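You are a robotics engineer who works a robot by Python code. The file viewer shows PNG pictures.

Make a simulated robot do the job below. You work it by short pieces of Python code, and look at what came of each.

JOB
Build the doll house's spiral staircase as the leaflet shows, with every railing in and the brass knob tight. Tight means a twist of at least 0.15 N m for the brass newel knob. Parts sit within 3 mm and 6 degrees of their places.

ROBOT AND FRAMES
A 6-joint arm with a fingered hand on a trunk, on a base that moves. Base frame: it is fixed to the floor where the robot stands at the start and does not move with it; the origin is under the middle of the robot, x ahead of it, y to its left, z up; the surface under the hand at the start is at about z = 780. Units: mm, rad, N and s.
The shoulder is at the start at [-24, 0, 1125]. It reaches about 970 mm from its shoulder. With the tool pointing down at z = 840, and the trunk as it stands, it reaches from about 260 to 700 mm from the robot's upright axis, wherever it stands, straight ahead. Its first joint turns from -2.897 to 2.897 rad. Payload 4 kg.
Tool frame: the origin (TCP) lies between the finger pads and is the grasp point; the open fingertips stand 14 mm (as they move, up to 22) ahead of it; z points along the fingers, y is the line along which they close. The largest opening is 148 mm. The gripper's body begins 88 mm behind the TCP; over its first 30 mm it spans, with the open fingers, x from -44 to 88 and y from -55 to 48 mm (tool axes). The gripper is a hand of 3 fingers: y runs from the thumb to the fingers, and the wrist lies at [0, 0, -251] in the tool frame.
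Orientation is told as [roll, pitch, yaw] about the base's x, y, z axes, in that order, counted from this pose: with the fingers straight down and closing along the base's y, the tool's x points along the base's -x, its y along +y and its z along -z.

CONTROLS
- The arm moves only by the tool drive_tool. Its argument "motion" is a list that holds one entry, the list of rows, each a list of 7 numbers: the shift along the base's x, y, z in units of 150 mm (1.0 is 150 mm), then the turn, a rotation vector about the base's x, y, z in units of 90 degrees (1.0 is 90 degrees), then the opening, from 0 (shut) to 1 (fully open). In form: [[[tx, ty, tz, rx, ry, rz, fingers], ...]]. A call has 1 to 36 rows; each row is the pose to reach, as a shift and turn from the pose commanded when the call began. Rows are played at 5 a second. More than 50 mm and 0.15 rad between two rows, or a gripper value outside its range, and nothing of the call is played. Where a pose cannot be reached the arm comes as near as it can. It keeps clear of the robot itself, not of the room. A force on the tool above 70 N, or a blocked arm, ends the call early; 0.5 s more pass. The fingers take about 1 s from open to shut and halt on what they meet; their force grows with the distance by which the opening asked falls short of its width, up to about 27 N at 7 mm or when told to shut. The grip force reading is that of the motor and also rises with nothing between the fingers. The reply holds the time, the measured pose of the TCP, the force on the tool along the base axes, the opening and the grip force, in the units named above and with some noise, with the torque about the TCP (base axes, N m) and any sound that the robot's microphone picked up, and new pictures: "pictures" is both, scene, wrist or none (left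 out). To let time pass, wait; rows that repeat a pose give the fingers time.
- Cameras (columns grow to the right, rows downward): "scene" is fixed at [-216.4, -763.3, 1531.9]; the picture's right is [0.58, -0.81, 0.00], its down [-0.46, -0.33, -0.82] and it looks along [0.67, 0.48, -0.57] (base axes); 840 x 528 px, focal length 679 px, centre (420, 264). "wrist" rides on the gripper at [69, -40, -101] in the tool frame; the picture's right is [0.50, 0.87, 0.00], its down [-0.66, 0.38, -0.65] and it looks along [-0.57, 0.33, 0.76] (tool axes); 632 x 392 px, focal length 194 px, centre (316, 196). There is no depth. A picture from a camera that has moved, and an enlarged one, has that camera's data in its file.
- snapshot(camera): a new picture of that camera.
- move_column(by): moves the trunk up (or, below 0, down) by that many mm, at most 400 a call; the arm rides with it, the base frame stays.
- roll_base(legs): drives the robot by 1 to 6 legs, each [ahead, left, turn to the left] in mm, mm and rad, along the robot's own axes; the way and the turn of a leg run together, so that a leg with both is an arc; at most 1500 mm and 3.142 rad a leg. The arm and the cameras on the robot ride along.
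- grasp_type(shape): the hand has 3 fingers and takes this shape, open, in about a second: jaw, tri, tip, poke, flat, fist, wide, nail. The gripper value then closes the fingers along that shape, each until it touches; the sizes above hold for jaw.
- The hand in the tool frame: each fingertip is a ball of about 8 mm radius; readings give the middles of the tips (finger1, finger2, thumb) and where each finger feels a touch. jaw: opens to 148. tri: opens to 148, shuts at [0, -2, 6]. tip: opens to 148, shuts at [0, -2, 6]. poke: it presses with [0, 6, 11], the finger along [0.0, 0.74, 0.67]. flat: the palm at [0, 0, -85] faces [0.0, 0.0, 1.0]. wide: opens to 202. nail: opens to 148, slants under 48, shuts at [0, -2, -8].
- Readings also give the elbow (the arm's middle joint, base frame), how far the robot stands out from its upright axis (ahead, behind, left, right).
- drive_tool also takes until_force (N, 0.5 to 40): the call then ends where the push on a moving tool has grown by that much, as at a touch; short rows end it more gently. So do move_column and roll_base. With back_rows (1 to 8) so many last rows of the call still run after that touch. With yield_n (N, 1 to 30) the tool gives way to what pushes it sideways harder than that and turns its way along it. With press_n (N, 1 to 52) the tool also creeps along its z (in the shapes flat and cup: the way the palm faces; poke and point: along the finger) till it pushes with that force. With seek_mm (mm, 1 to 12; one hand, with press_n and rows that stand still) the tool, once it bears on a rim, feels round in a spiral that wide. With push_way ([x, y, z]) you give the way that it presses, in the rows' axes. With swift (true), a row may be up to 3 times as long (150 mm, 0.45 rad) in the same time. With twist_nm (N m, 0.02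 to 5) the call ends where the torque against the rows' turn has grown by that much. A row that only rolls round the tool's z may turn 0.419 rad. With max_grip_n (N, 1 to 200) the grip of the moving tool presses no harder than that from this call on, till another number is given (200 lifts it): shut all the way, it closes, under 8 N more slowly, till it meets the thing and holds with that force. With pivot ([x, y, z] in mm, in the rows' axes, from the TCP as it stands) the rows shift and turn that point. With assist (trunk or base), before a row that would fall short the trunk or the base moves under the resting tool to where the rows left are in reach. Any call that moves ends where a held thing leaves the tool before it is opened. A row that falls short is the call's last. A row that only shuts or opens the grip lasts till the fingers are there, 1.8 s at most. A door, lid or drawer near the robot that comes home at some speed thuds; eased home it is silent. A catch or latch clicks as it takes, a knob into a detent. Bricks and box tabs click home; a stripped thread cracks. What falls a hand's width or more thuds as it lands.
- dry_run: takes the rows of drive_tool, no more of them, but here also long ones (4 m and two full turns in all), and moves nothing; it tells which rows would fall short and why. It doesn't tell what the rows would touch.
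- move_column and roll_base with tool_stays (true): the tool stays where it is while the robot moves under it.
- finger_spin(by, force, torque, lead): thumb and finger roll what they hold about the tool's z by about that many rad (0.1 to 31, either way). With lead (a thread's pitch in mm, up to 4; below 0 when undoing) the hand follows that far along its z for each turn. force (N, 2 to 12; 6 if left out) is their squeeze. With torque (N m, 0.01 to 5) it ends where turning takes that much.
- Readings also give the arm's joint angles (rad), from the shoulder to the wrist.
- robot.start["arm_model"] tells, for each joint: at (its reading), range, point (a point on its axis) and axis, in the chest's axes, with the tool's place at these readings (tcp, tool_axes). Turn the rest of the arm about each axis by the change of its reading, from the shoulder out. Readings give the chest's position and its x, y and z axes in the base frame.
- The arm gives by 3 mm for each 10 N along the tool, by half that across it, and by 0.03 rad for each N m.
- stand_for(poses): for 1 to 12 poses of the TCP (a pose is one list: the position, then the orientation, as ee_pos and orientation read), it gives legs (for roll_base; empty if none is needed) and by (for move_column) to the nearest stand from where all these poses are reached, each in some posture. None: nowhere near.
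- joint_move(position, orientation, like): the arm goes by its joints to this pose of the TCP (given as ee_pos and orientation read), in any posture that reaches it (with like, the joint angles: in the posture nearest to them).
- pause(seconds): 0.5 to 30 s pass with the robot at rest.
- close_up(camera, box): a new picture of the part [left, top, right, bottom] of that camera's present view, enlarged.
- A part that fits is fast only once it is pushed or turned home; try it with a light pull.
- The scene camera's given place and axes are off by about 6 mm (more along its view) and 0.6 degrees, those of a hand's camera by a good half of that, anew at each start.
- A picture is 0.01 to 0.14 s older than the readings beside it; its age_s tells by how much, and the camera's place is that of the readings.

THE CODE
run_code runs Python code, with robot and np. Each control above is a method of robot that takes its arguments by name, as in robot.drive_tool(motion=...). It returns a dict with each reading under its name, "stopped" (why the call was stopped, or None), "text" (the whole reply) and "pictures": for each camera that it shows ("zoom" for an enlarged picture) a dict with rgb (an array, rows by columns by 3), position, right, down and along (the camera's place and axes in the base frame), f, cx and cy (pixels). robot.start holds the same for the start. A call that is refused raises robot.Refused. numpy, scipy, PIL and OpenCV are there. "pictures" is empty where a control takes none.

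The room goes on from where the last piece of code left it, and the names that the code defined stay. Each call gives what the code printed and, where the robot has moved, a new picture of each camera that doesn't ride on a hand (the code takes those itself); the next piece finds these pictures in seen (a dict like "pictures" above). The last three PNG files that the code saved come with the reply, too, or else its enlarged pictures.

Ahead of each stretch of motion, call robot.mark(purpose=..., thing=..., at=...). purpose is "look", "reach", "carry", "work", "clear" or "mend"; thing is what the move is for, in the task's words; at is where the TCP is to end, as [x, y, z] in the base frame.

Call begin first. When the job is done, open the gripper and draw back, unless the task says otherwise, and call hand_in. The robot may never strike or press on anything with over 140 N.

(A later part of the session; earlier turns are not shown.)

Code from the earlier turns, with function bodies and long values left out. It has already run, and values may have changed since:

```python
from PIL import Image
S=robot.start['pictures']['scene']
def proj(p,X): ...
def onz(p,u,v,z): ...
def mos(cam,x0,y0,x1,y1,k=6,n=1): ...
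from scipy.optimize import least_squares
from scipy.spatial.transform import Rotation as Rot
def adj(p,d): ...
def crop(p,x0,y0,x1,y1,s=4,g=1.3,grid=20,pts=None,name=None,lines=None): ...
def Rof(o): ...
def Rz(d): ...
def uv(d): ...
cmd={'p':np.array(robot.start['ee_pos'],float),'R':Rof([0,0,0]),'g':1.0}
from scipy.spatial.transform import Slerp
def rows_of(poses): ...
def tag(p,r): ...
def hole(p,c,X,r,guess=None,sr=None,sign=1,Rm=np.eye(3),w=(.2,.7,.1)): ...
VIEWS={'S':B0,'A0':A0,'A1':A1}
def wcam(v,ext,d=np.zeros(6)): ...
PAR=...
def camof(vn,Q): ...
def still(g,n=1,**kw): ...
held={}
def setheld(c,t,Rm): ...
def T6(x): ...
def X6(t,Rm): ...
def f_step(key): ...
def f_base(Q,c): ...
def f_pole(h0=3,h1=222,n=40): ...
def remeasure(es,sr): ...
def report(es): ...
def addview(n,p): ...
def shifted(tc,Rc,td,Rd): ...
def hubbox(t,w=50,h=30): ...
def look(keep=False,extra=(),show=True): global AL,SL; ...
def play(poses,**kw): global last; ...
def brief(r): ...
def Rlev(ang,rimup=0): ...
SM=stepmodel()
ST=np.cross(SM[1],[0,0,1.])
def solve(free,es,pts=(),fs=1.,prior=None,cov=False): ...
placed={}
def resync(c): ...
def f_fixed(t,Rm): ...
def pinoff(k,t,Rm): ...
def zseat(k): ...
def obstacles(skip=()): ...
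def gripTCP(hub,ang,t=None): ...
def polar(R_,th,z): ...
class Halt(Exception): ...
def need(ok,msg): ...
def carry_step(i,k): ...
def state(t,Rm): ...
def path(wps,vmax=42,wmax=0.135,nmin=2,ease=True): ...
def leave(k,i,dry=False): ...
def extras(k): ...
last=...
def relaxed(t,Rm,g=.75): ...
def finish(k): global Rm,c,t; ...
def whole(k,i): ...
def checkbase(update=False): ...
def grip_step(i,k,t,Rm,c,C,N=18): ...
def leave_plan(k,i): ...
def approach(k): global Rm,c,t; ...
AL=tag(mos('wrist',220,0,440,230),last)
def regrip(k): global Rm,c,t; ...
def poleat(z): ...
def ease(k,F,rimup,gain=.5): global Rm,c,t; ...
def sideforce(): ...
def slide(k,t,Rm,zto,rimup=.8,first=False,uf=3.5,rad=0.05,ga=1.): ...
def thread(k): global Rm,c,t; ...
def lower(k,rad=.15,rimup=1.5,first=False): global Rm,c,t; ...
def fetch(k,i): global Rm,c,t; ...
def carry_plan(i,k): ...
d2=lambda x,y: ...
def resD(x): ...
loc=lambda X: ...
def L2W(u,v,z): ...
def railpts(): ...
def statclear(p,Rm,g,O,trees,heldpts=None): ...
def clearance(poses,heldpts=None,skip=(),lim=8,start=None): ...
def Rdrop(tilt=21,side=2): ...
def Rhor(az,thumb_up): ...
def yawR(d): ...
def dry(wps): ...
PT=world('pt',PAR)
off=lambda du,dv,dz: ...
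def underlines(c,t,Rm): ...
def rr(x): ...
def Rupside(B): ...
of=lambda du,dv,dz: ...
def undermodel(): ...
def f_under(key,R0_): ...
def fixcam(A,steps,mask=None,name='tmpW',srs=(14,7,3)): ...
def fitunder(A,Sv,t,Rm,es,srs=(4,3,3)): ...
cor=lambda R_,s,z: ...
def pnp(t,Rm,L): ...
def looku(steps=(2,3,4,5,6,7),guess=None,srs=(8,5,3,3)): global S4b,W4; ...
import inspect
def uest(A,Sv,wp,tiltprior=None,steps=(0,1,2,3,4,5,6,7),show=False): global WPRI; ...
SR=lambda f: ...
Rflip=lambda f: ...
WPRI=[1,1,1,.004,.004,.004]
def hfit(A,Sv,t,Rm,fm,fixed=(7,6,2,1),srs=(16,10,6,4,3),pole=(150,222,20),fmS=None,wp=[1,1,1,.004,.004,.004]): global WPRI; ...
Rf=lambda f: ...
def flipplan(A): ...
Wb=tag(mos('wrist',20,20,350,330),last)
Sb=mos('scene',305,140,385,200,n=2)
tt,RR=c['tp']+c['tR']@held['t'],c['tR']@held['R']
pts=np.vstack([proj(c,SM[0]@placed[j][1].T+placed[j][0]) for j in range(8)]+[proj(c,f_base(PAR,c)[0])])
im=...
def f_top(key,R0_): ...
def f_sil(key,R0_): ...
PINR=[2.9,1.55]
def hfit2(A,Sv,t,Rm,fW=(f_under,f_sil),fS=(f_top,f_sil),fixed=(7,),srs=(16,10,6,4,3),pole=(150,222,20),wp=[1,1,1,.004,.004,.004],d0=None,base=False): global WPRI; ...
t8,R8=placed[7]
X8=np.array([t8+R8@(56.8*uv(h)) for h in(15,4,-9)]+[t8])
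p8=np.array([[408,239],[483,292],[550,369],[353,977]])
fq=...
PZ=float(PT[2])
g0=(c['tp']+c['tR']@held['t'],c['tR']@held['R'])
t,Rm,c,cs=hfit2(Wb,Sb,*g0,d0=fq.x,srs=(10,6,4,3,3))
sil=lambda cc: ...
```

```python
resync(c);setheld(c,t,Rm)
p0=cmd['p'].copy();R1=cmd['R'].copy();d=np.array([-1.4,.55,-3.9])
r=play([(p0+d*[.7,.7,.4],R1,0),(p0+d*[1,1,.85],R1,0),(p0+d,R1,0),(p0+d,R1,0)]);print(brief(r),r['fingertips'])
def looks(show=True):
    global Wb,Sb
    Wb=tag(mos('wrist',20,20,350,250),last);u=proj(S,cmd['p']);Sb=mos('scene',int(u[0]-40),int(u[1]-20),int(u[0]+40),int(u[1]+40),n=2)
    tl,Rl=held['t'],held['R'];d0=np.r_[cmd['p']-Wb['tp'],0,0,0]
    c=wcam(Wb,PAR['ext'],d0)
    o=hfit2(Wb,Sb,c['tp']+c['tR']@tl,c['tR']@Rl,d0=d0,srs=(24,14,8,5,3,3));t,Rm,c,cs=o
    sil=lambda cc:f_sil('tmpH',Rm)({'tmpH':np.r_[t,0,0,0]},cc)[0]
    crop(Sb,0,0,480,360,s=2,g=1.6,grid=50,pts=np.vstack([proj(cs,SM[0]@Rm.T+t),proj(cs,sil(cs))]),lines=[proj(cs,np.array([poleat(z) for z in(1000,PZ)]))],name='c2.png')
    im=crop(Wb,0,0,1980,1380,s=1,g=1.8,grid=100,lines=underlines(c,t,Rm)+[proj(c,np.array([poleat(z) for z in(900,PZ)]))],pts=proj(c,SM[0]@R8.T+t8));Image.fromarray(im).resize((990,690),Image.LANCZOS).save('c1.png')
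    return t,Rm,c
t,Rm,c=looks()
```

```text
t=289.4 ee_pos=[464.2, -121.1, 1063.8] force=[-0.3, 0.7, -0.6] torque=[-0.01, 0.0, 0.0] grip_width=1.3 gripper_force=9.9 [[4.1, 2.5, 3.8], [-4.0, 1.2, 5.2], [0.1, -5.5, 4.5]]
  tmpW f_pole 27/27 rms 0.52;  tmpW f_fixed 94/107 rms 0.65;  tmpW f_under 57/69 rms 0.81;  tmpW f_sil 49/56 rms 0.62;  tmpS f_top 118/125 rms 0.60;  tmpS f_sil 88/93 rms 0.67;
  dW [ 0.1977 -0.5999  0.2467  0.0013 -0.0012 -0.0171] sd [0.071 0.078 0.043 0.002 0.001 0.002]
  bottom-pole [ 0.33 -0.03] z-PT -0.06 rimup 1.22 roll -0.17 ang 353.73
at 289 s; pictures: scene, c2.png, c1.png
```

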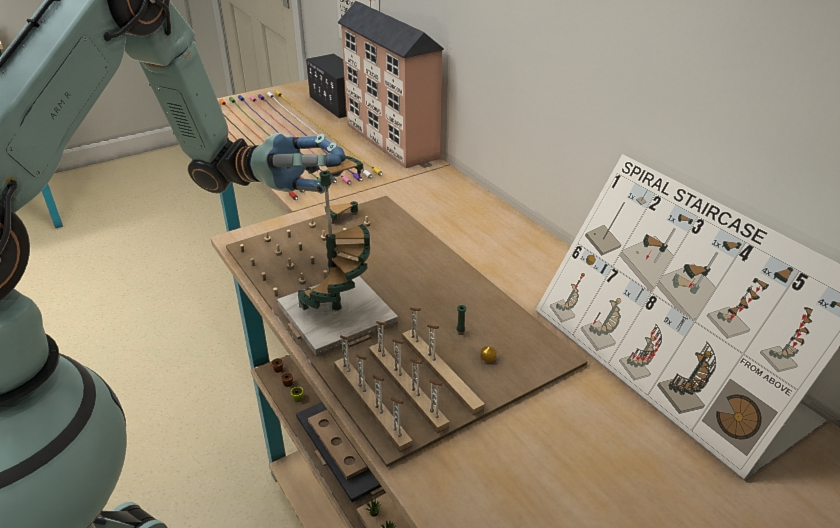

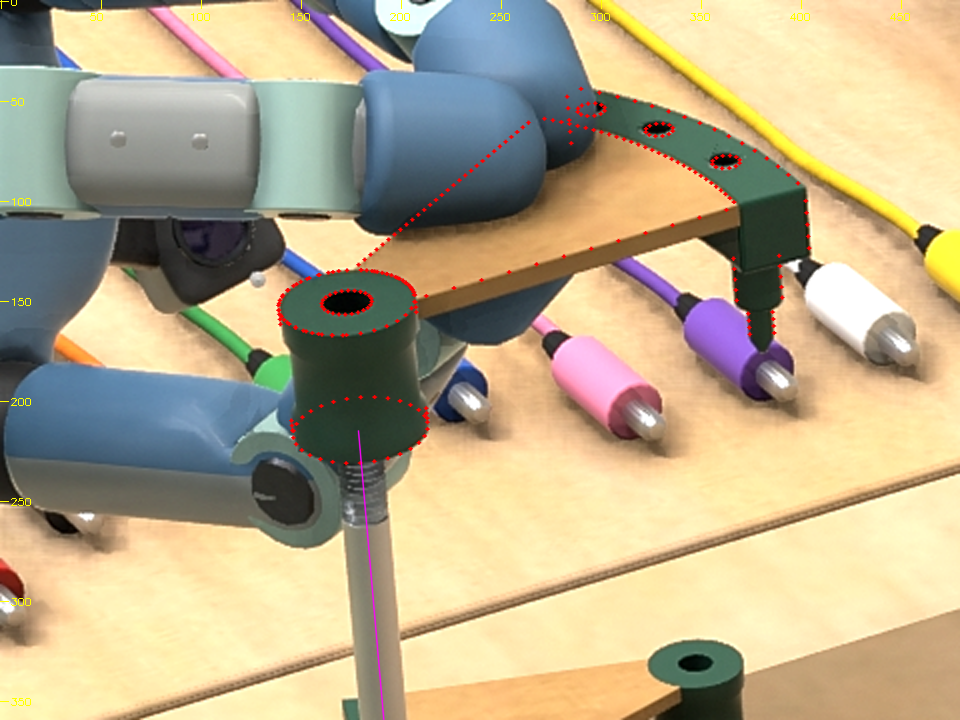

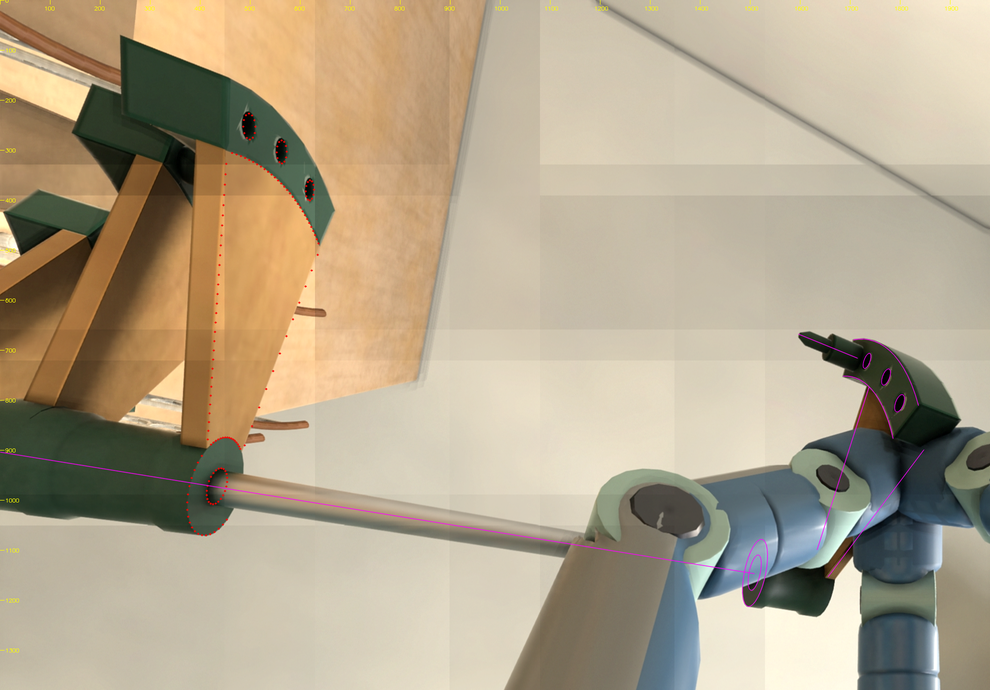

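```python
resync(c);setheld(c,t,Rm)
b=t-17.9*Rm[:,2];A=353.7
p0=cmd['p'].copy();R1=cmd['R'].copy()
p2,R2=shifted(b,Rm,b,Rlev(A,2.0));Sl=Slerp([0,1],Rot.from_matrix([R1,R2]))
ps=[(p0+(p2-p0)*f+[0,0,-z],Sl(f).as_matrix(),0) for f,z in((0.1,1.8),(.6,6.5),(1,11),(1,11))]
r=play(ps);print(brief(r),r['fingertips'],r.get('touch'))
t,Rm,c=looks()
```

```text
t=290.4 ee_pos=[463.5, -119.6, 1053.3] force=[-0.4, -0.2, -0.1] torque=[-0.01, 0.0, -0.05] grip_width=1.3 gripper_force=10.8 [[4.1, 2.5, 3.8], [-3.8, 1.2, 5.0], [0.1, -5.5, 4.5]] None
  tmpW f_pole 13/13 rms 0.53;  tmpW f_fixed 75/85 rms 0.68;  tmpW f_under 14/19 rms 0.83;  tmpW f_sil 2/8 rms 0.11;  tmpS f_top 17/29 rms 0.65;  tmpS f_sil 28/46 rms 0.74;
  dW [ 1.3098 -0.2886 -0.1556 -0.0039  0.0103  0.0138] sd [0.182 0.194 0.112 0.004 0.002 0.003]
  bottom-pole [-6.53 -5.1 ] z-PT -5.56 rimup 3.08 roll 2.1 ang 349.59
at 291 s; pictures: scene, c2.png, c1.png
```

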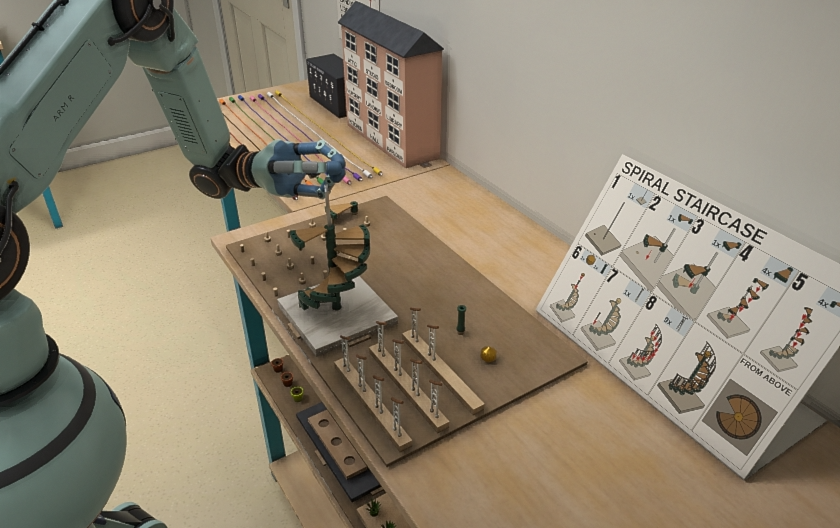

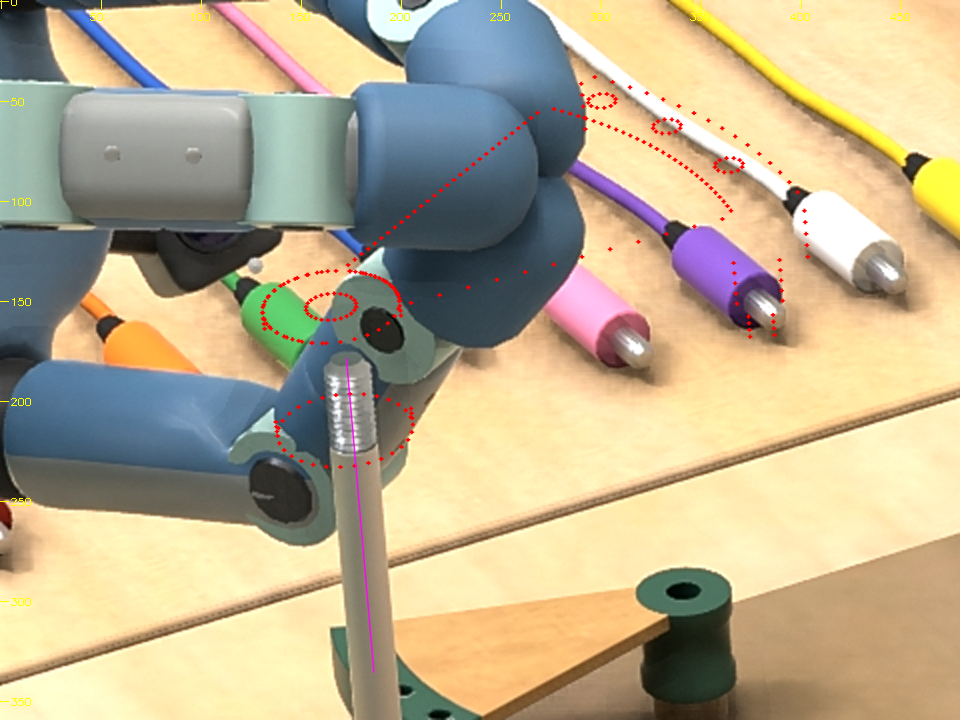

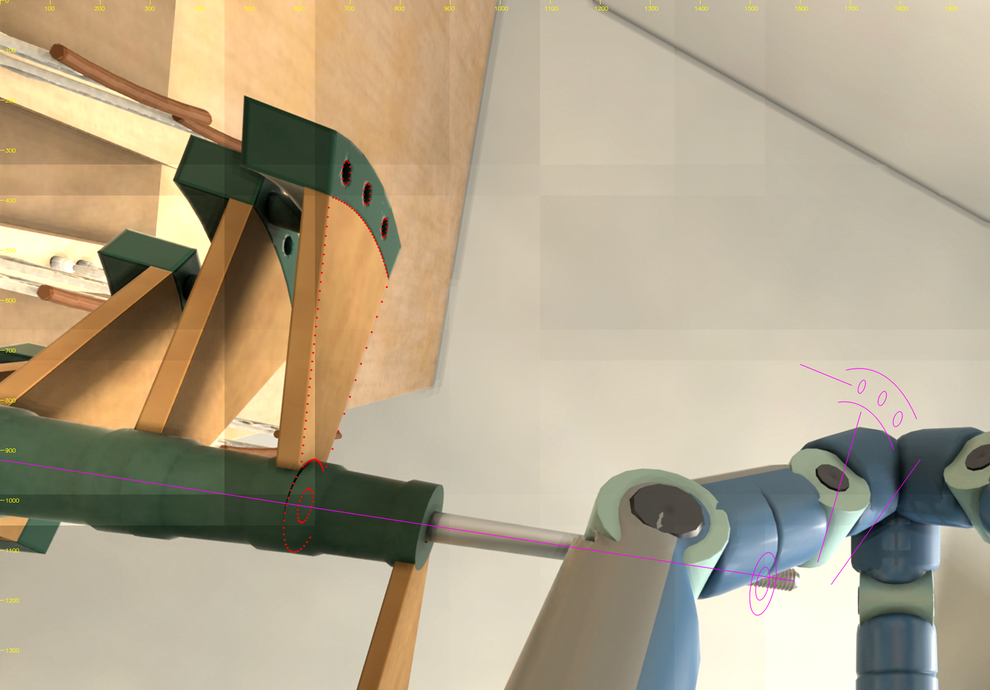

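```python
print(last['text'].split('joint angles')[1])
Sb=mos('scene',280,195,380,275,n=1);cs=adj(Sb,PAR['dS'])
crop(Sb,0,0,600,480,s=2,g=1.6,grid=50,pts=np.vstack([proj(cs,SM[0]@placed[j][1].T+placed[j][0]) for j in(7,)]+[proj(cs,SM[0]@Rlev(172,-1).T+poleat(zseat(8)))]),name='c2.png')
```

```text
: [-0.251, 0.827, 0.0, 1.887, -1.567, 1.869, 2.876]
elbow: [294.5, 75.4, 1310.8]
joints allow a turn about the tool's z of: [0.0, -5.76]
trunk travel left (down, up): [-275.0, 42.0]
robot x, y, heading: [-1.5, 1.8, -0.0]
stands out: [542.0, 278.0, 354.0, 260.0]
chest position: [-54.0, -0.1, 1128.8]
chest axes: [[0.9912, 0.0, -0.1322], [0.0, 1.0, 0.0], [0.1322, 0.0, 0.9912]]
at 291 s; pictures: c2.png
```

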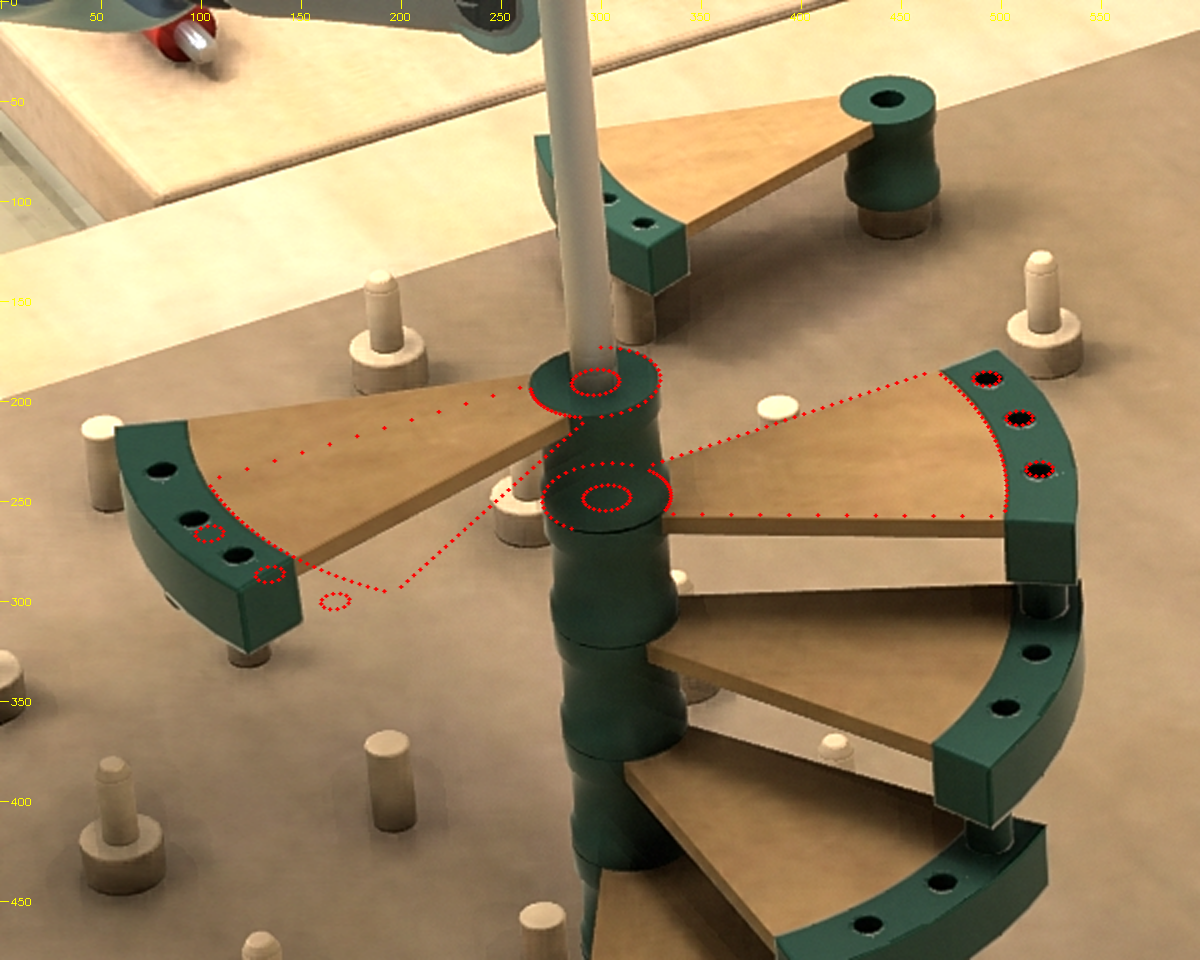

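```python
def fitscene(t0,ang,show=True):
    p=mos('scene',*hubbox(t0+30*uv(ang),45,28));addview('tmpS',p);PAR['tmpH']=X6(t0,Rlev(ang,-1));es=[dict(v='tmpS',f=f_step('tmpH'),mask=None,sig=1.)]
    pr=lambda Q:np.r_[(Q['tmpH'][:2]-t0[:2])/.15,Q['tmpH'][3:5]/.02]
    for sr in(14,10,6,3,3):
        remeasure(es,sr);solve(['tmpH'],es,fs=max(1,sr/4),prior=pr)
    report(es);t,Rm=T6(PAR.pop('tmpH'));c=camof('tmpS',PAR);del VIEWS['tmpS']
    print(f' z {t[2]:.2f} ang {np.degrees(X6(t,Rm)[5])%360:.2f} rimup {np.degrees(Rm[2,0]):.2f} roll {np.degrees(Rm[2,1]):.2f}',(t-t0)[:2].round(2))
    if show: crop(p,0,0,540,336,s=2,g=1.4,grid=0,pts=proj(c,SM[0]@Rm.T+t),name='c2.png')
    return t,Rm
print([np.degrees(np.arctan2(*(onz(cs,*q,zseat(8)-1)-poleat(970))[[1,0]])) for q in((80,234),(96,259),(119,277))],zseat(8))
t9,R9=fitscene(poleat(zseat(8)),155.5);A9=np.degrees(np.arctan2(R9[1,0],R9[0,0]))
cmd.update(p=np.array(last['ee_pos'],float),R=Rof(last['orientation']))
p0=cmd['p'].copy();R1=cmd['R'].copy();Rt=yawR(A9-210);Sl=Slerp([0,1],Rot.from_matrix([R1,Rt]));SR=lambda f:Sl(f).as_matrix();print(np.degrees(Rot.from_matrix(Rt@R1.T).as_rotvec()))
g=36/148
wps=[(p0+[2,6,12],SR(.1),.1),(np.array([455,-118,1082.]),SR(.45),g),(poleat(1078)+[4,2,0],SR(.8),g),(poleat(1045),SR(.97),g),(poleat(1010),Rt,g),(poleat(979),Rt,g)]
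placed[8]=(t9,R9);ps=path(wps,vmax=30,wmax=.14);print(len(ps),clearance(ps,lim=14))
print(robot.dry_run(motion=[rows_of(ps)])['text'][:300].split('fingertips')[0])
dry([(wps[1][0],wps[1][1]),(poleat(979),Rt),(poleat(979),yawR(A9-210-80)),(poleat(979),yawR(-216.4))])
```

```text
[np.float64(145.4888194127666), np.float64(158.62720877063785), np.float64(169.56639408416925)] 969.6016694727296
  tmpS f_step 143/147 rms 0.36;
 z 969.76 ang 155.11 rimup -1.01 roll 0.01 [-0.15  0.13]
[ 44.38217141 110.88867107  79.59942398]
23 {('pole', 'tip'): (5.7, 11), ('step9', 'tip'): (6.0, 22), ('step8', 'tip'): (13.1, 22)}
every row is in reach

8 every row is in reach
at 291 s; pictures: scene, c2.png
```

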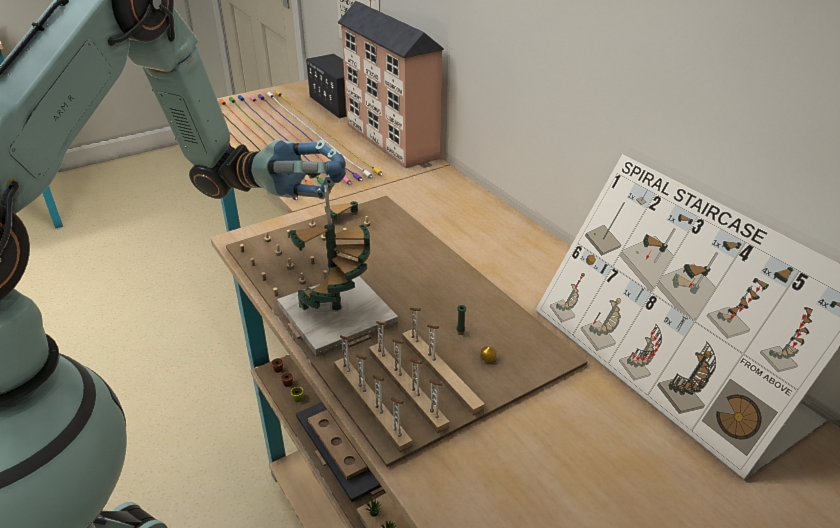

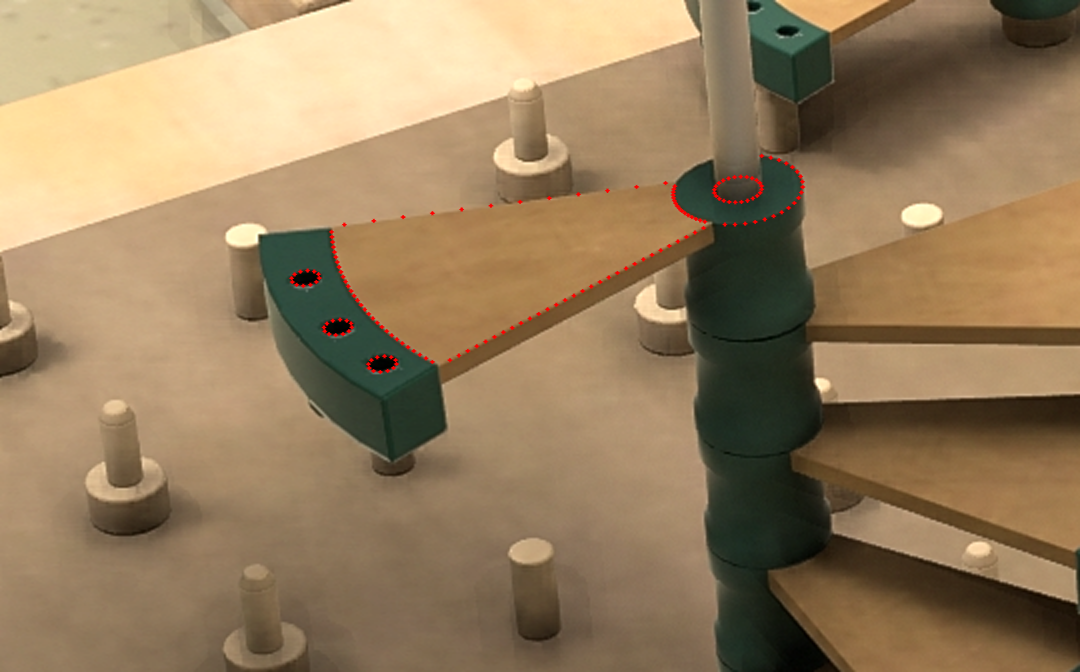

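```python
robot.mark(purpose='reach',thing='step 9',at=list(map(float,poleat(970))))
r=play(ps+[ps[-1]]);print(brief(r),r['fingertips'],r.get('touch'),r['joint angles'])
c=wcam(tag(dict(f=1,cx=0,cy=0),last),PAR['ext']);setheld(c,t9,R9);del placed[8]
t,Rm,c=look(extra=extras(8));print(c['tp']-poleat(c['tp'][2]),c['tp'],np.degrees(c['tR'][:2,2]))
```

```text
t=295.6 ee_pos=[426.5, -133.0, 977.8] force=[0.3, 0.3, 0.0] torque=[0.01, 0.04, 0.0] grip_width=36.3 gripper_force=0.0 [[23.3, 12.8, 5.4], [-23.4, 13.1, 6.2], [0.0, -25.7, 6.6]] None [0.298, 0.33, 0.0, 1.894, 0.054, 0.796, -0.941]
  A61 f_base 54/54 rms 0.29;  A61 f_brass 2/2 rms 1.03;  A61 f_pole 0/0 rms 0.00;  A61 f_fixed 0/0 rms 0.00;  A61 f_fixed 0/0 rms 0.00;  A61 f_step 104/111 rms 0.48;  S61 f_step 106/110 rms 0.35;
 hubmid-pole rad 0.06 tan 0.18 z 969.82 rimup -1.01 roll 0.44 ang 150.91 sd [0.14 0.15 0.13] lean 0.2 inhand [0.24 0.97 8.3 ] ballz [2.7 1.8 2.4] tool-cmd [-0.87 -0.75 -0.87]
[-0.87507601 -0.75084751  0.        ] [ 427.10259563 -134.1843695   978.13125459] [-0.19425844 -0.01096966]
at 296 s; pictures: scene, c1.png
```

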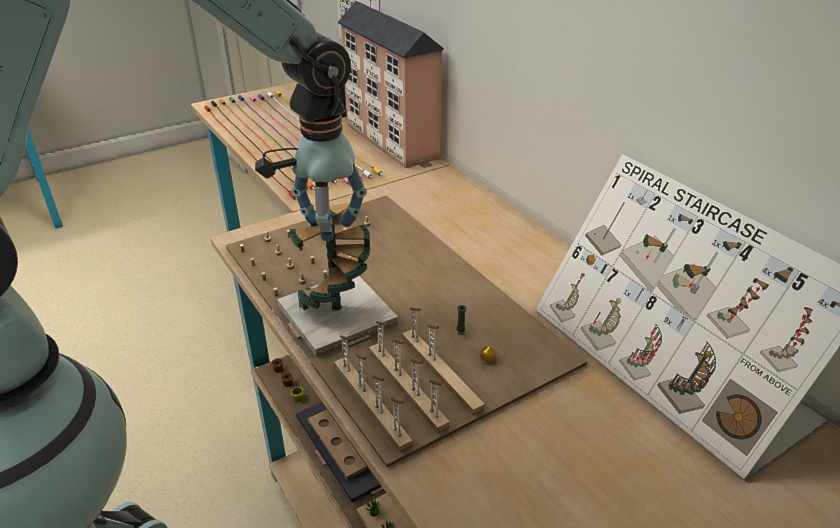

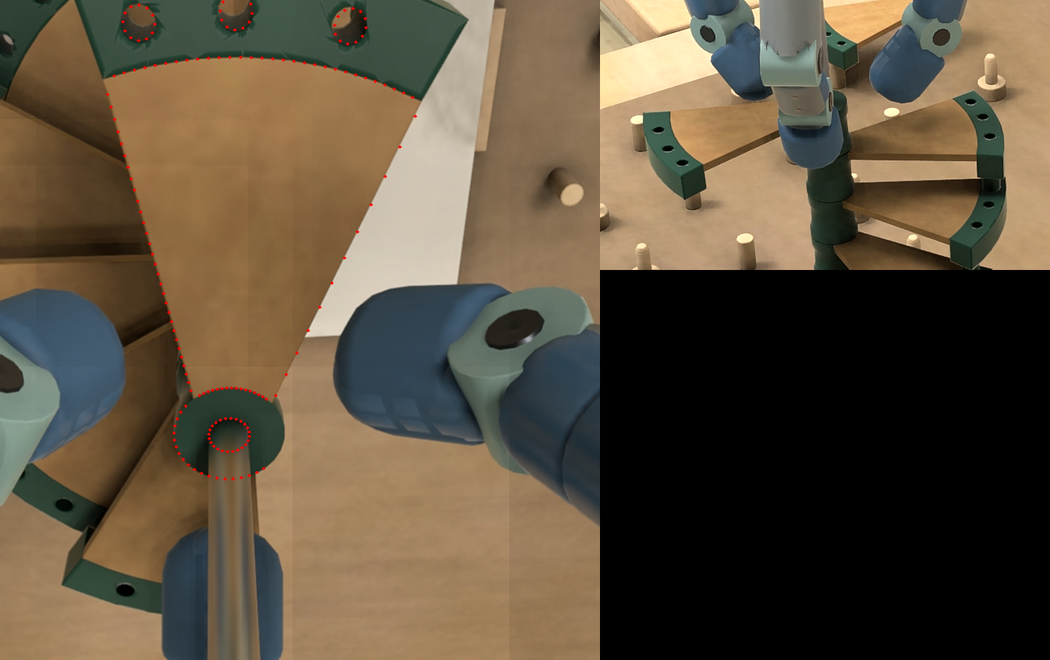

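```python
resync(c);A9=150.9;Rt=yawR(A9-210);pg=poleat(969.8)
p0=cmd['p'].copy()
ps=[(p0+(pg-p0)*np.array(f),Rt,g_/148) for f,g_ in(((.7,.7,.35),34),((1,1,.8),31),((1,1,1),30),((1,1,1),30))]
r=play(ps);print(brief(r),r.get('touch'))
r=still(0,1,max_grip_n=5);print(brief(r),r['fingertips'],r.get('touch'))
c=wcam(tag(dict(f=1,cx=0,cy=0),last),PAR['ext']);setheld(c,t,Rm)
t,Rm,c=look(extra=extras(8));print(c['tp']-poleat(c['tp'][2]),c['tp'],np.degrees(c['tR'][:2,2]))
```

```text
t=296.8 ee_pos=[429.9, -133.8, 971.7] force=[-0.4, 0.1, -0.5] torque=[0.0, -0.01, 0.03] grip_width=30.2 gripper_force=0.0 None
t=298.1 ee_pos=[429.7, -133.8, 971.7] force=[-0.5, -0.1, 0.5] mean force=[0.12, -0.1, 0.04] torque=[0.01, 0.01, -0.02] grip_width=10.0 gripper_force=3.0 [[10.7, 7.4, 5.5], [-11.1, 6.2, 6.0], [0.2, -14.0, 6.3]] [[8.4, 4.6, 6.2], [-6.3, 3.6, 5.7], [0.4, -8.8, 6.1]]
  A62 f_base 54/54 rms 0.29;  A62 f_brass 2/2 rms 0.26;  A62 f_pole 0/0 rms 0.00;  A62 f_fixed 0/0 rms 0.00;  A62 f_fixed 0/0 rms 0.00;  A62 f_step 93/99 rms 0.39;  S62 f_step 100/112 rms 0.29;
 hubmid-pole rad 0.07 tan 0.12 z 970.27 rimup -1.14 roll -0.53 ang 152.34 sd [0.14 0.15 0.13] lean 0.1 inhand [ 1.02 -0.56  0.81] ballz [-5.2 -5.7 -4.7] tool-cmd [ 0.69 -0.65  1.28]
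[ 0.69308568 -0.64850311  0.        ] [ 428.67194679 -134.08648869  971.08439402] [-0.14340506 -0.0079998 ]
at 298 s; pictures: scene, c1.png
```

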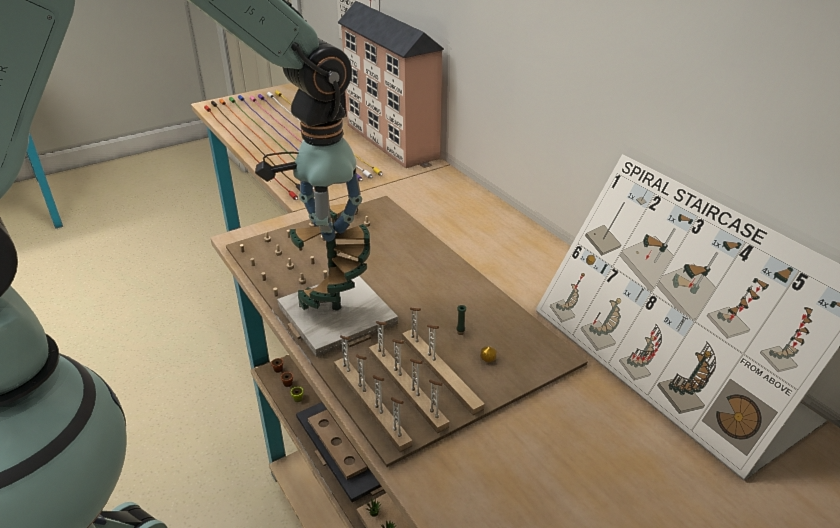

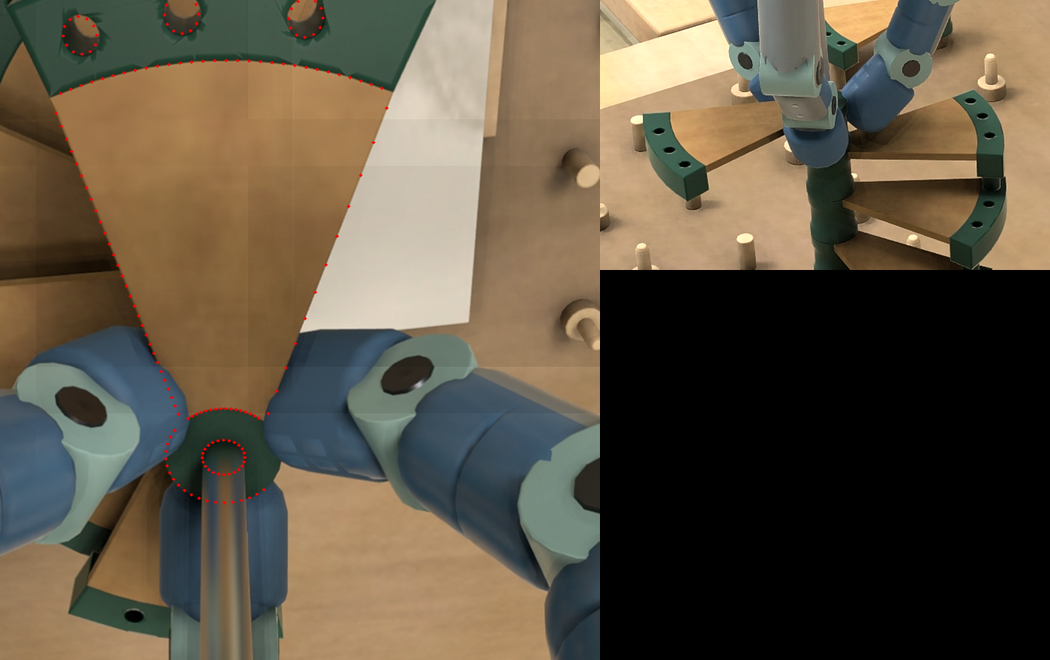

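```python
resync(c);held['g']=10/148
A0=np.degrees(np.arctan2(Rm[1,0],Rm[0,0]));p0=cmd['p'].copy();R1=cmd['R'].copy();ax0=poleat(p0[2])
def about(dA,dz): return (ax0+Rz(dA)@(p0-ax0)+[0,0,dz],Rz(dA)@R1,0)
tot=12-A0;n=19
fs=np.cumsum(np.r_[.3,.7,np.ones(n-4),.7,.3]);fs/=fs[-1]
ps=[about(tot*f,11*min(1,(i+1)/5)) for i,f in enumerate(fs)];print(np.radians(tot)*np.diff(fs).max())
if abs(np.radians(tot)*np.diff(fs).max())>.149:
    n=21;fs=np.cumsum(np.r_[.3,.7,np.ones(n-4),.7,.3]);fs/=fs[-1];ps=[about(tot*f,11*min(1,(i+1)/5)) for i,f in enumerate(fs)]
robot.mark(purpose='carry',thing='step 9',at=list(map(float,p0)))
r=play(ps+[ps[-1]]);print(brief(r),r['fingertips'],r.get('touch'))
t,Rm,c=look(extra=extras(8));print(c['tp']-poleat(c['tp'][2]),c['tp']);pinoff(8,t,Rm)
```

```text
-0.1440738870304331
t=302.6 ee_pos=[427.9, -132.3, 981.5] force=[-0.8, 0.1, -0.4] torque=[0.03, 0.0, 0.0] grip_width=8.8 gripper_force=3.8 [[11.2, 8.6, 6.2], [-11.1, 7.1, 6.7], [0.3, -13.5, 6.8]] [[7.3, 5.5, 6.0], [-6.1, 5.3, 5.8], [0.6, -9.0, 6.2]]
  A63 f_base 51/56 rms 0.51;  A63 f_brass 3/7 rms 0.44;  A63 f_pole 0/0 rms 0.00;  A63 f_fixed 0/1 rms 0.00;  A63 f_fixed 35/53 rms 0.90;  A63 f_step 80/87 rms 0.42;  S63 f_step 72/78 rms 0.38;
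 hubmid-pole rad 0.91 tan 0.40 z 979.81 rimup -0.51 roll -0.37 ang 12.37 sd [0.04 0.06 0.06] lean 0.4 inhand [0.75 0.37 0.82] ballz [-5.2 -5.3 -5.1] tool-cmd [ 1.23  1.2  -1.45]
[0.28615804 1.2539835  0.        ] [ 428.26340762 -132.17795465  980.63172286]
 pin-hole rad -2.66 tan 18.91 z 3.79
at 303 s; pictures: scene, c1.png
```

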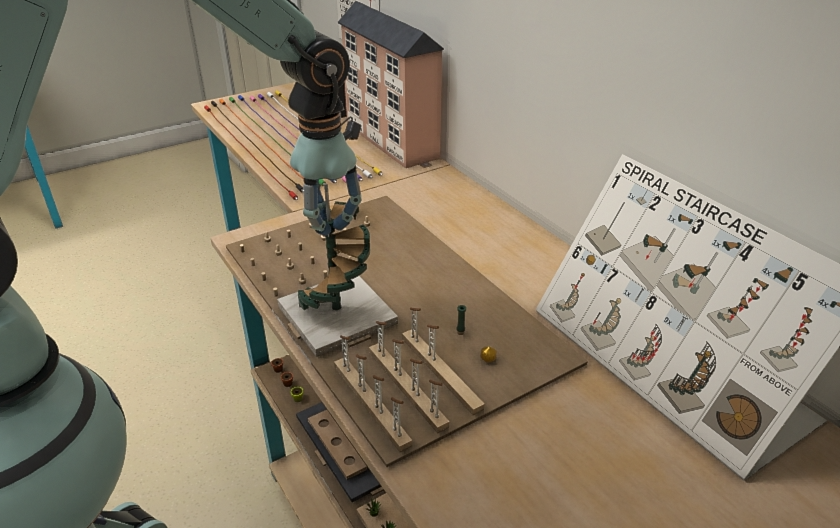

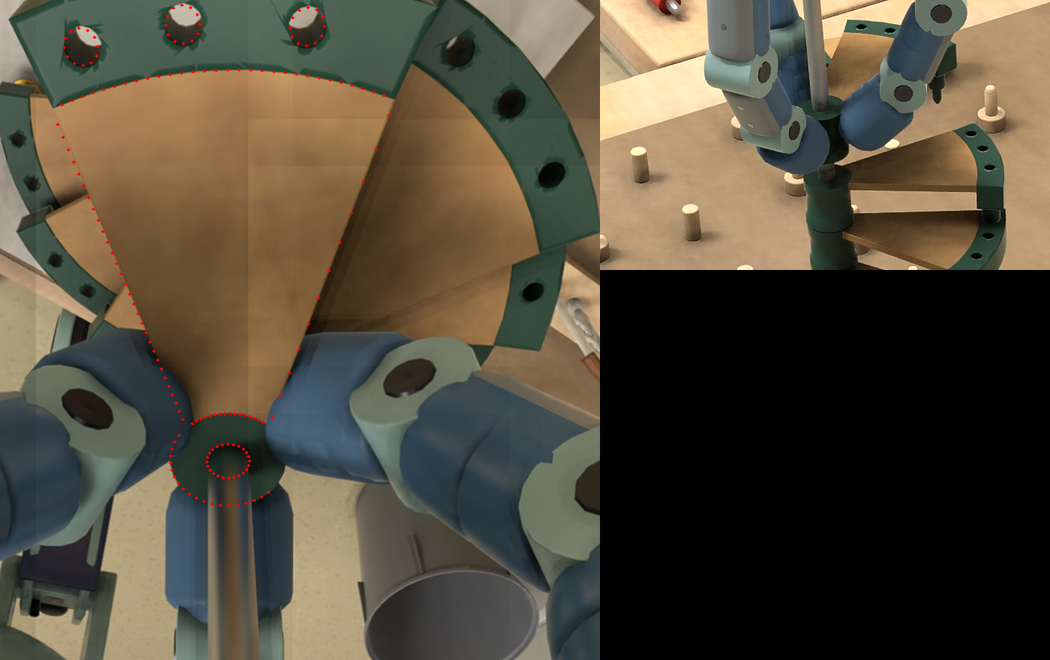

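```python
def relangle(A,c,t,Rm,k,holes=(-9,4,15),srh=14):
    """joint fit of camera, held step and step below (both hubs on the pole); returns turn needed (deg)"""
    tl,Rl=placed[k-1];obs=[]
    for h in holes:
        X=tl+Rl@(56.8*uv(h));u,sc=hole(A,c,X,1.75,Rm=Rl,sr=srh,w=(.3,.5,.2));obs.append((0,h,u));print('low',h,(u-proj(c,X)).round(1),round(sc,1),end=' | ')
    for h in(-9,4,15):
        X=t+Rm@(56.8*uv(h));obs.append((1,h,proj(c,X)))
    obs.append((1,None,proj(c,t)))
    a0=np.degrees(np.arctan2(Rl[1,0],Rl[0,0]));a1=np.degrees(np.arctan2(Rm[1,0],Rm[0,0]));d0=np.r_[c['tp']-A['tp'],Rot.from_matrix(c['tR']@A['tR'].T).as_rotvec()]
    ru=np.degrees(Rm[2,0])
    def res(x):
        cc=wcam(A,PAR['ext'],x[:6]);r=[]
        for w,h,u in obs:
            o=np.zeros(3) if h is None else 56.8*uv(h)
            X=poleat(tl[2])+Rlev(a0,-1.05)@o if w==0 else poleat(t[2]+x[7])+Rlev(a1+x[6],ru+x[8])@o
            r.append((proj(cc,X)-u)/.7)
        return np.r_[np.concatenate(r),(x[:3]-d0[:3])/1,x[3:6]/.004,x[7]/.3,x[8]/.4]
    f=least_squares(res,np.r_[d0,0,0,0],x_scale='jac');print('\n',f.x.round(3),f.fun.round(1))
    return (a0+30-(a1+f.x[6])+180)%360-180
dA=relangle(AL,c,t,Rm,8);print(dA)
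```

```text
low -9 [0.3 2. ] 18.6 | low 4 [2.  0.6] 12.7 | low 15 [4.6 0.4] 12.9 | 
 [-0.432 -0.504 -1.025  0.003 -0.003  0.016  0.95  -0.231  0.105] [ 1.   0.8  0.4  0.3 -1.8 -2.2 -0.9  0.   0.1  0.3  0.9  0.3  0.3  0.4 -0.8 -0.6 -0.2  0.7 -0.7  3.9 -0.8  0.3]
-19.611678529391128
at 303 s; pictures: none, as the robot has not moved
```

```python
resync(c);p0=cmd['p'].copy();R1=cmd['R'].copy();ax0=t.copy()
cor=np.r_[-(t-poleat(t[2]))[:2]*.5,0]
ps=[about(-19.45*f,dz) for f,dz in((.15,0),(.5,0),(.85,-.5),(1,-1.5),(1,-2),(1,-2))];ps=[(p+cor,R_,g_) for p,R_,g_ in ps]
r=play(ps);print(brief(r),r['fingertips'])
t,Rm,c=look(extra=extras(8));pinoff(8,t,Rm);print(relangle(AL,c,t,Rm,8,holes=(-9,4)))
```

```text
t=304.0 ee_pos=[426.1, -132.7, 980.2] force=[0.0, 0.0, 0.0] torque=[-0.03, 0.03, -0.01] grip_width=9.7 gripper_force=3.0 [[9.9, 8.5, 5.9], [-11.1, 7.1, 6.7], [0.3, -13.5, 6.8]]
  A64 f_base 53/53 rms 0.29;  A64 f_brass 7/7 rms 0.68;  A64 f_pole 0/0 rms 0.00;  A64 f_fixed 19/32 rms 0.48;  A64 f_fixed 16/18 rms 0.44;  A64 f_step 88/96 rms 0.50;  S64 f_step 64/74 rms 0.42;
 hubmid-pole rad -0.01 tan 0.05 z 979.54 rimup -1.29 roll -1.08 ang 351.37 sd [0.05 0.05 0.06] lean 0.2 inhand [0.55 0.02 0.66] ballz [-5.4 -5.8 -4.8] tool-cmd [-0.28 -0.54  1.57]
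 pin-hole rad -0.49 tan -2.59 z 2.96
low -9 [7.1 6.9] 14.0 | low 4 [-14.2  -8.9] 3.8 | 
 [ 1.353 -0.5   -1.764  0.009  0.004 -0.014 -0.988 -1.416 -0.085] [-11.9 -11.9  13.5  10.6   0.8   0.1   0.   -0.3  -1.1  -0.5  -1.9   1.9  -0.3  -0.3  -1.8   2.2   0.9  -3.5  -4.7  -0.2]
3.337943230316341
at 304 s; pictures: scene, c1.png
```

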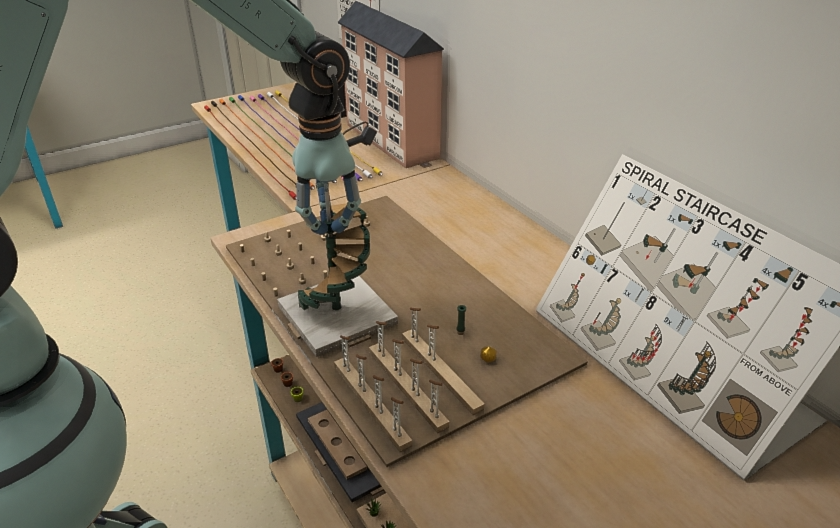

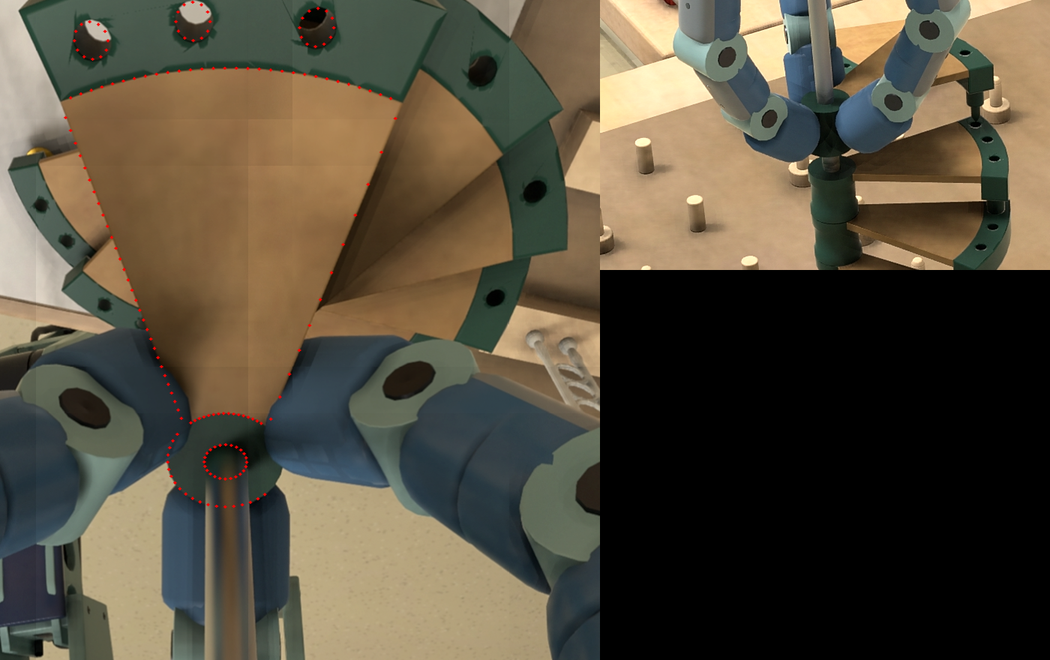

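```python
print(relangle(AL,c,t,Rm,8,holes=(-9,)))
t8,R8=placed[7];t7,R7=placed[6]
pts=np.vstack([proj(c,SM[0]@placed[j][1].T+placed[j][0]) for j in(6,7)])
crop(AL,780,440,1100,920,s=2,g=1.8,grid=50,pts=pts,name='c1.png')
pin=t+Rm@(56.8*uv(-15)+[0,0,-24.9]);u=proj(S,pin);Sp=mos('scene',int(u[0]-14),int(u[1]-18),int(u[0]+14),int(u[1]+16),n=3);cs=adj(Sp,PAR['dS'])
crop(Sp,0,0,168,204,s=5,g=2,grid=20,pts=np.vstack([proj(cs,SM[0]@R8.T+t8),proj(cs,pin[None]),proj(cs,SM[0]@Rm.T+t)]),name='c2.png');
```

```text
low -9 [7.1 6.9] 14.0 | 
 [ 1.474 -0.347 -0.436  0.008 -0.001  0.012  0.68  -0.395  0.015] [-0.7 -0.7 -0.1 -0.4  0.2  0.1  0.2  0.5  0.5  0.5 -0.2 -0.2 -0.4  1.9 -0.3  2.9 -1.3  0. ]
1.6695007727981874
at 304 s; pictures: c1.png, c2.png
```

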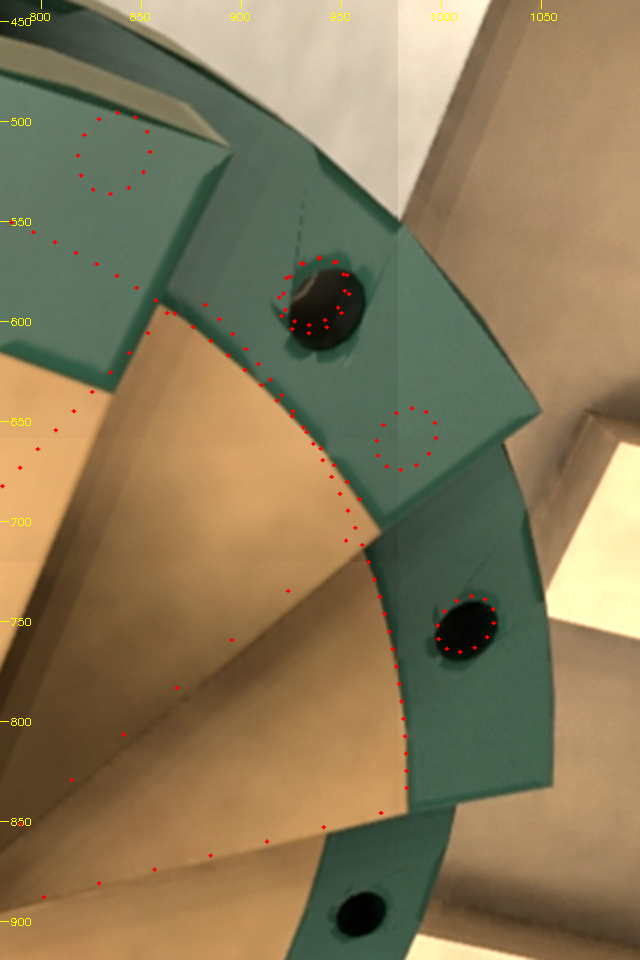

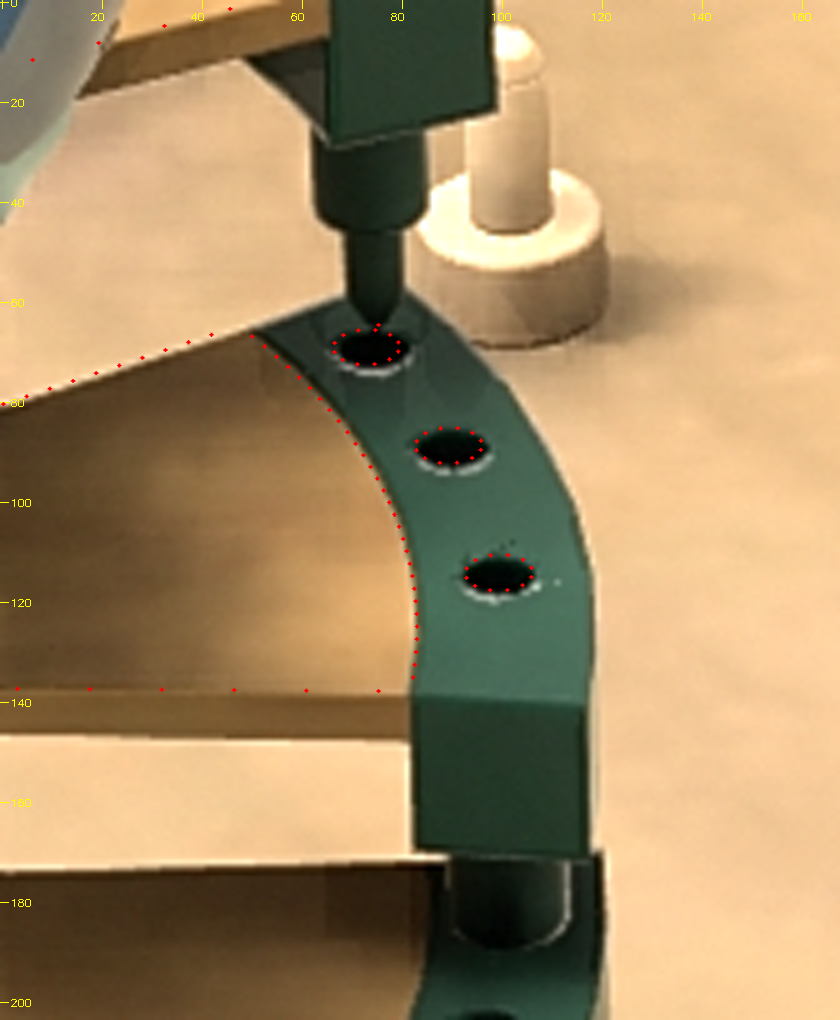

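```python
placed[7]=(t8,Rz(-.9)@R8)
resync(c);p0=cmd['p'].copy();R1=cmd['R'].copy();ax0=t.copy()
dz=t[2]-zseat(8);print(dz)
ps=[about(1.7,-z) for z in(.2,1.2,2.4,3.6,5,6.6,8.2,dz-.3,dz+.7,dz+1.2)]
r=play(ps,until_force=3);print(brief(r),r['fingertips'])
t,Rm,c=look(extra=extras(8));pinoff(8,t,Rm);print(t[2]-zseat(8))
```

```text
9.938594856504437
STOP stopped in row 10: the force on the tool changed by as much as was ask t=306.6 ee_pos=[427.0, -131.7, 969.8] force=[0.2, -0.1, 1.5] torque=[-0.03, -0.02, 0.02] grip_width=9.4 gripper_force=3.2 [[8.7, 7.0, 5.3], [-9.4, 6.4, 4.6], [-0.2, -12.0, 5.8]]
  A65 f_base 53/53 rms 0.25;  A65 f_brass 7/7 rms 0.33;  A65 f_pole 0/0 rms 0.00;  A65 f_fixed 14/25 rms 1.05;  A65 f_fixed 20/27 rms 0.87;  A65 f_step 77/81 rms 0.63;  S65 f_step 62/69 rms 0.48;
 hubmid-pole rad -0.21 tan -0.09 z 969.65 rimup -0.26 roll -0.13 ang 353.94 sd [0.05 0.06 0.06] lean 0.1 inhand [ 0.69 -0.24  0.47] ballz [-5.5 -5.6 -5.5] tool-cmd [-0.66 -0.37  0.3 ]
 pin-hole rad -0.38 tan 0.98 z -6.19
0.047442648808100785
at 307 s; pictures: scene, c1.png
```

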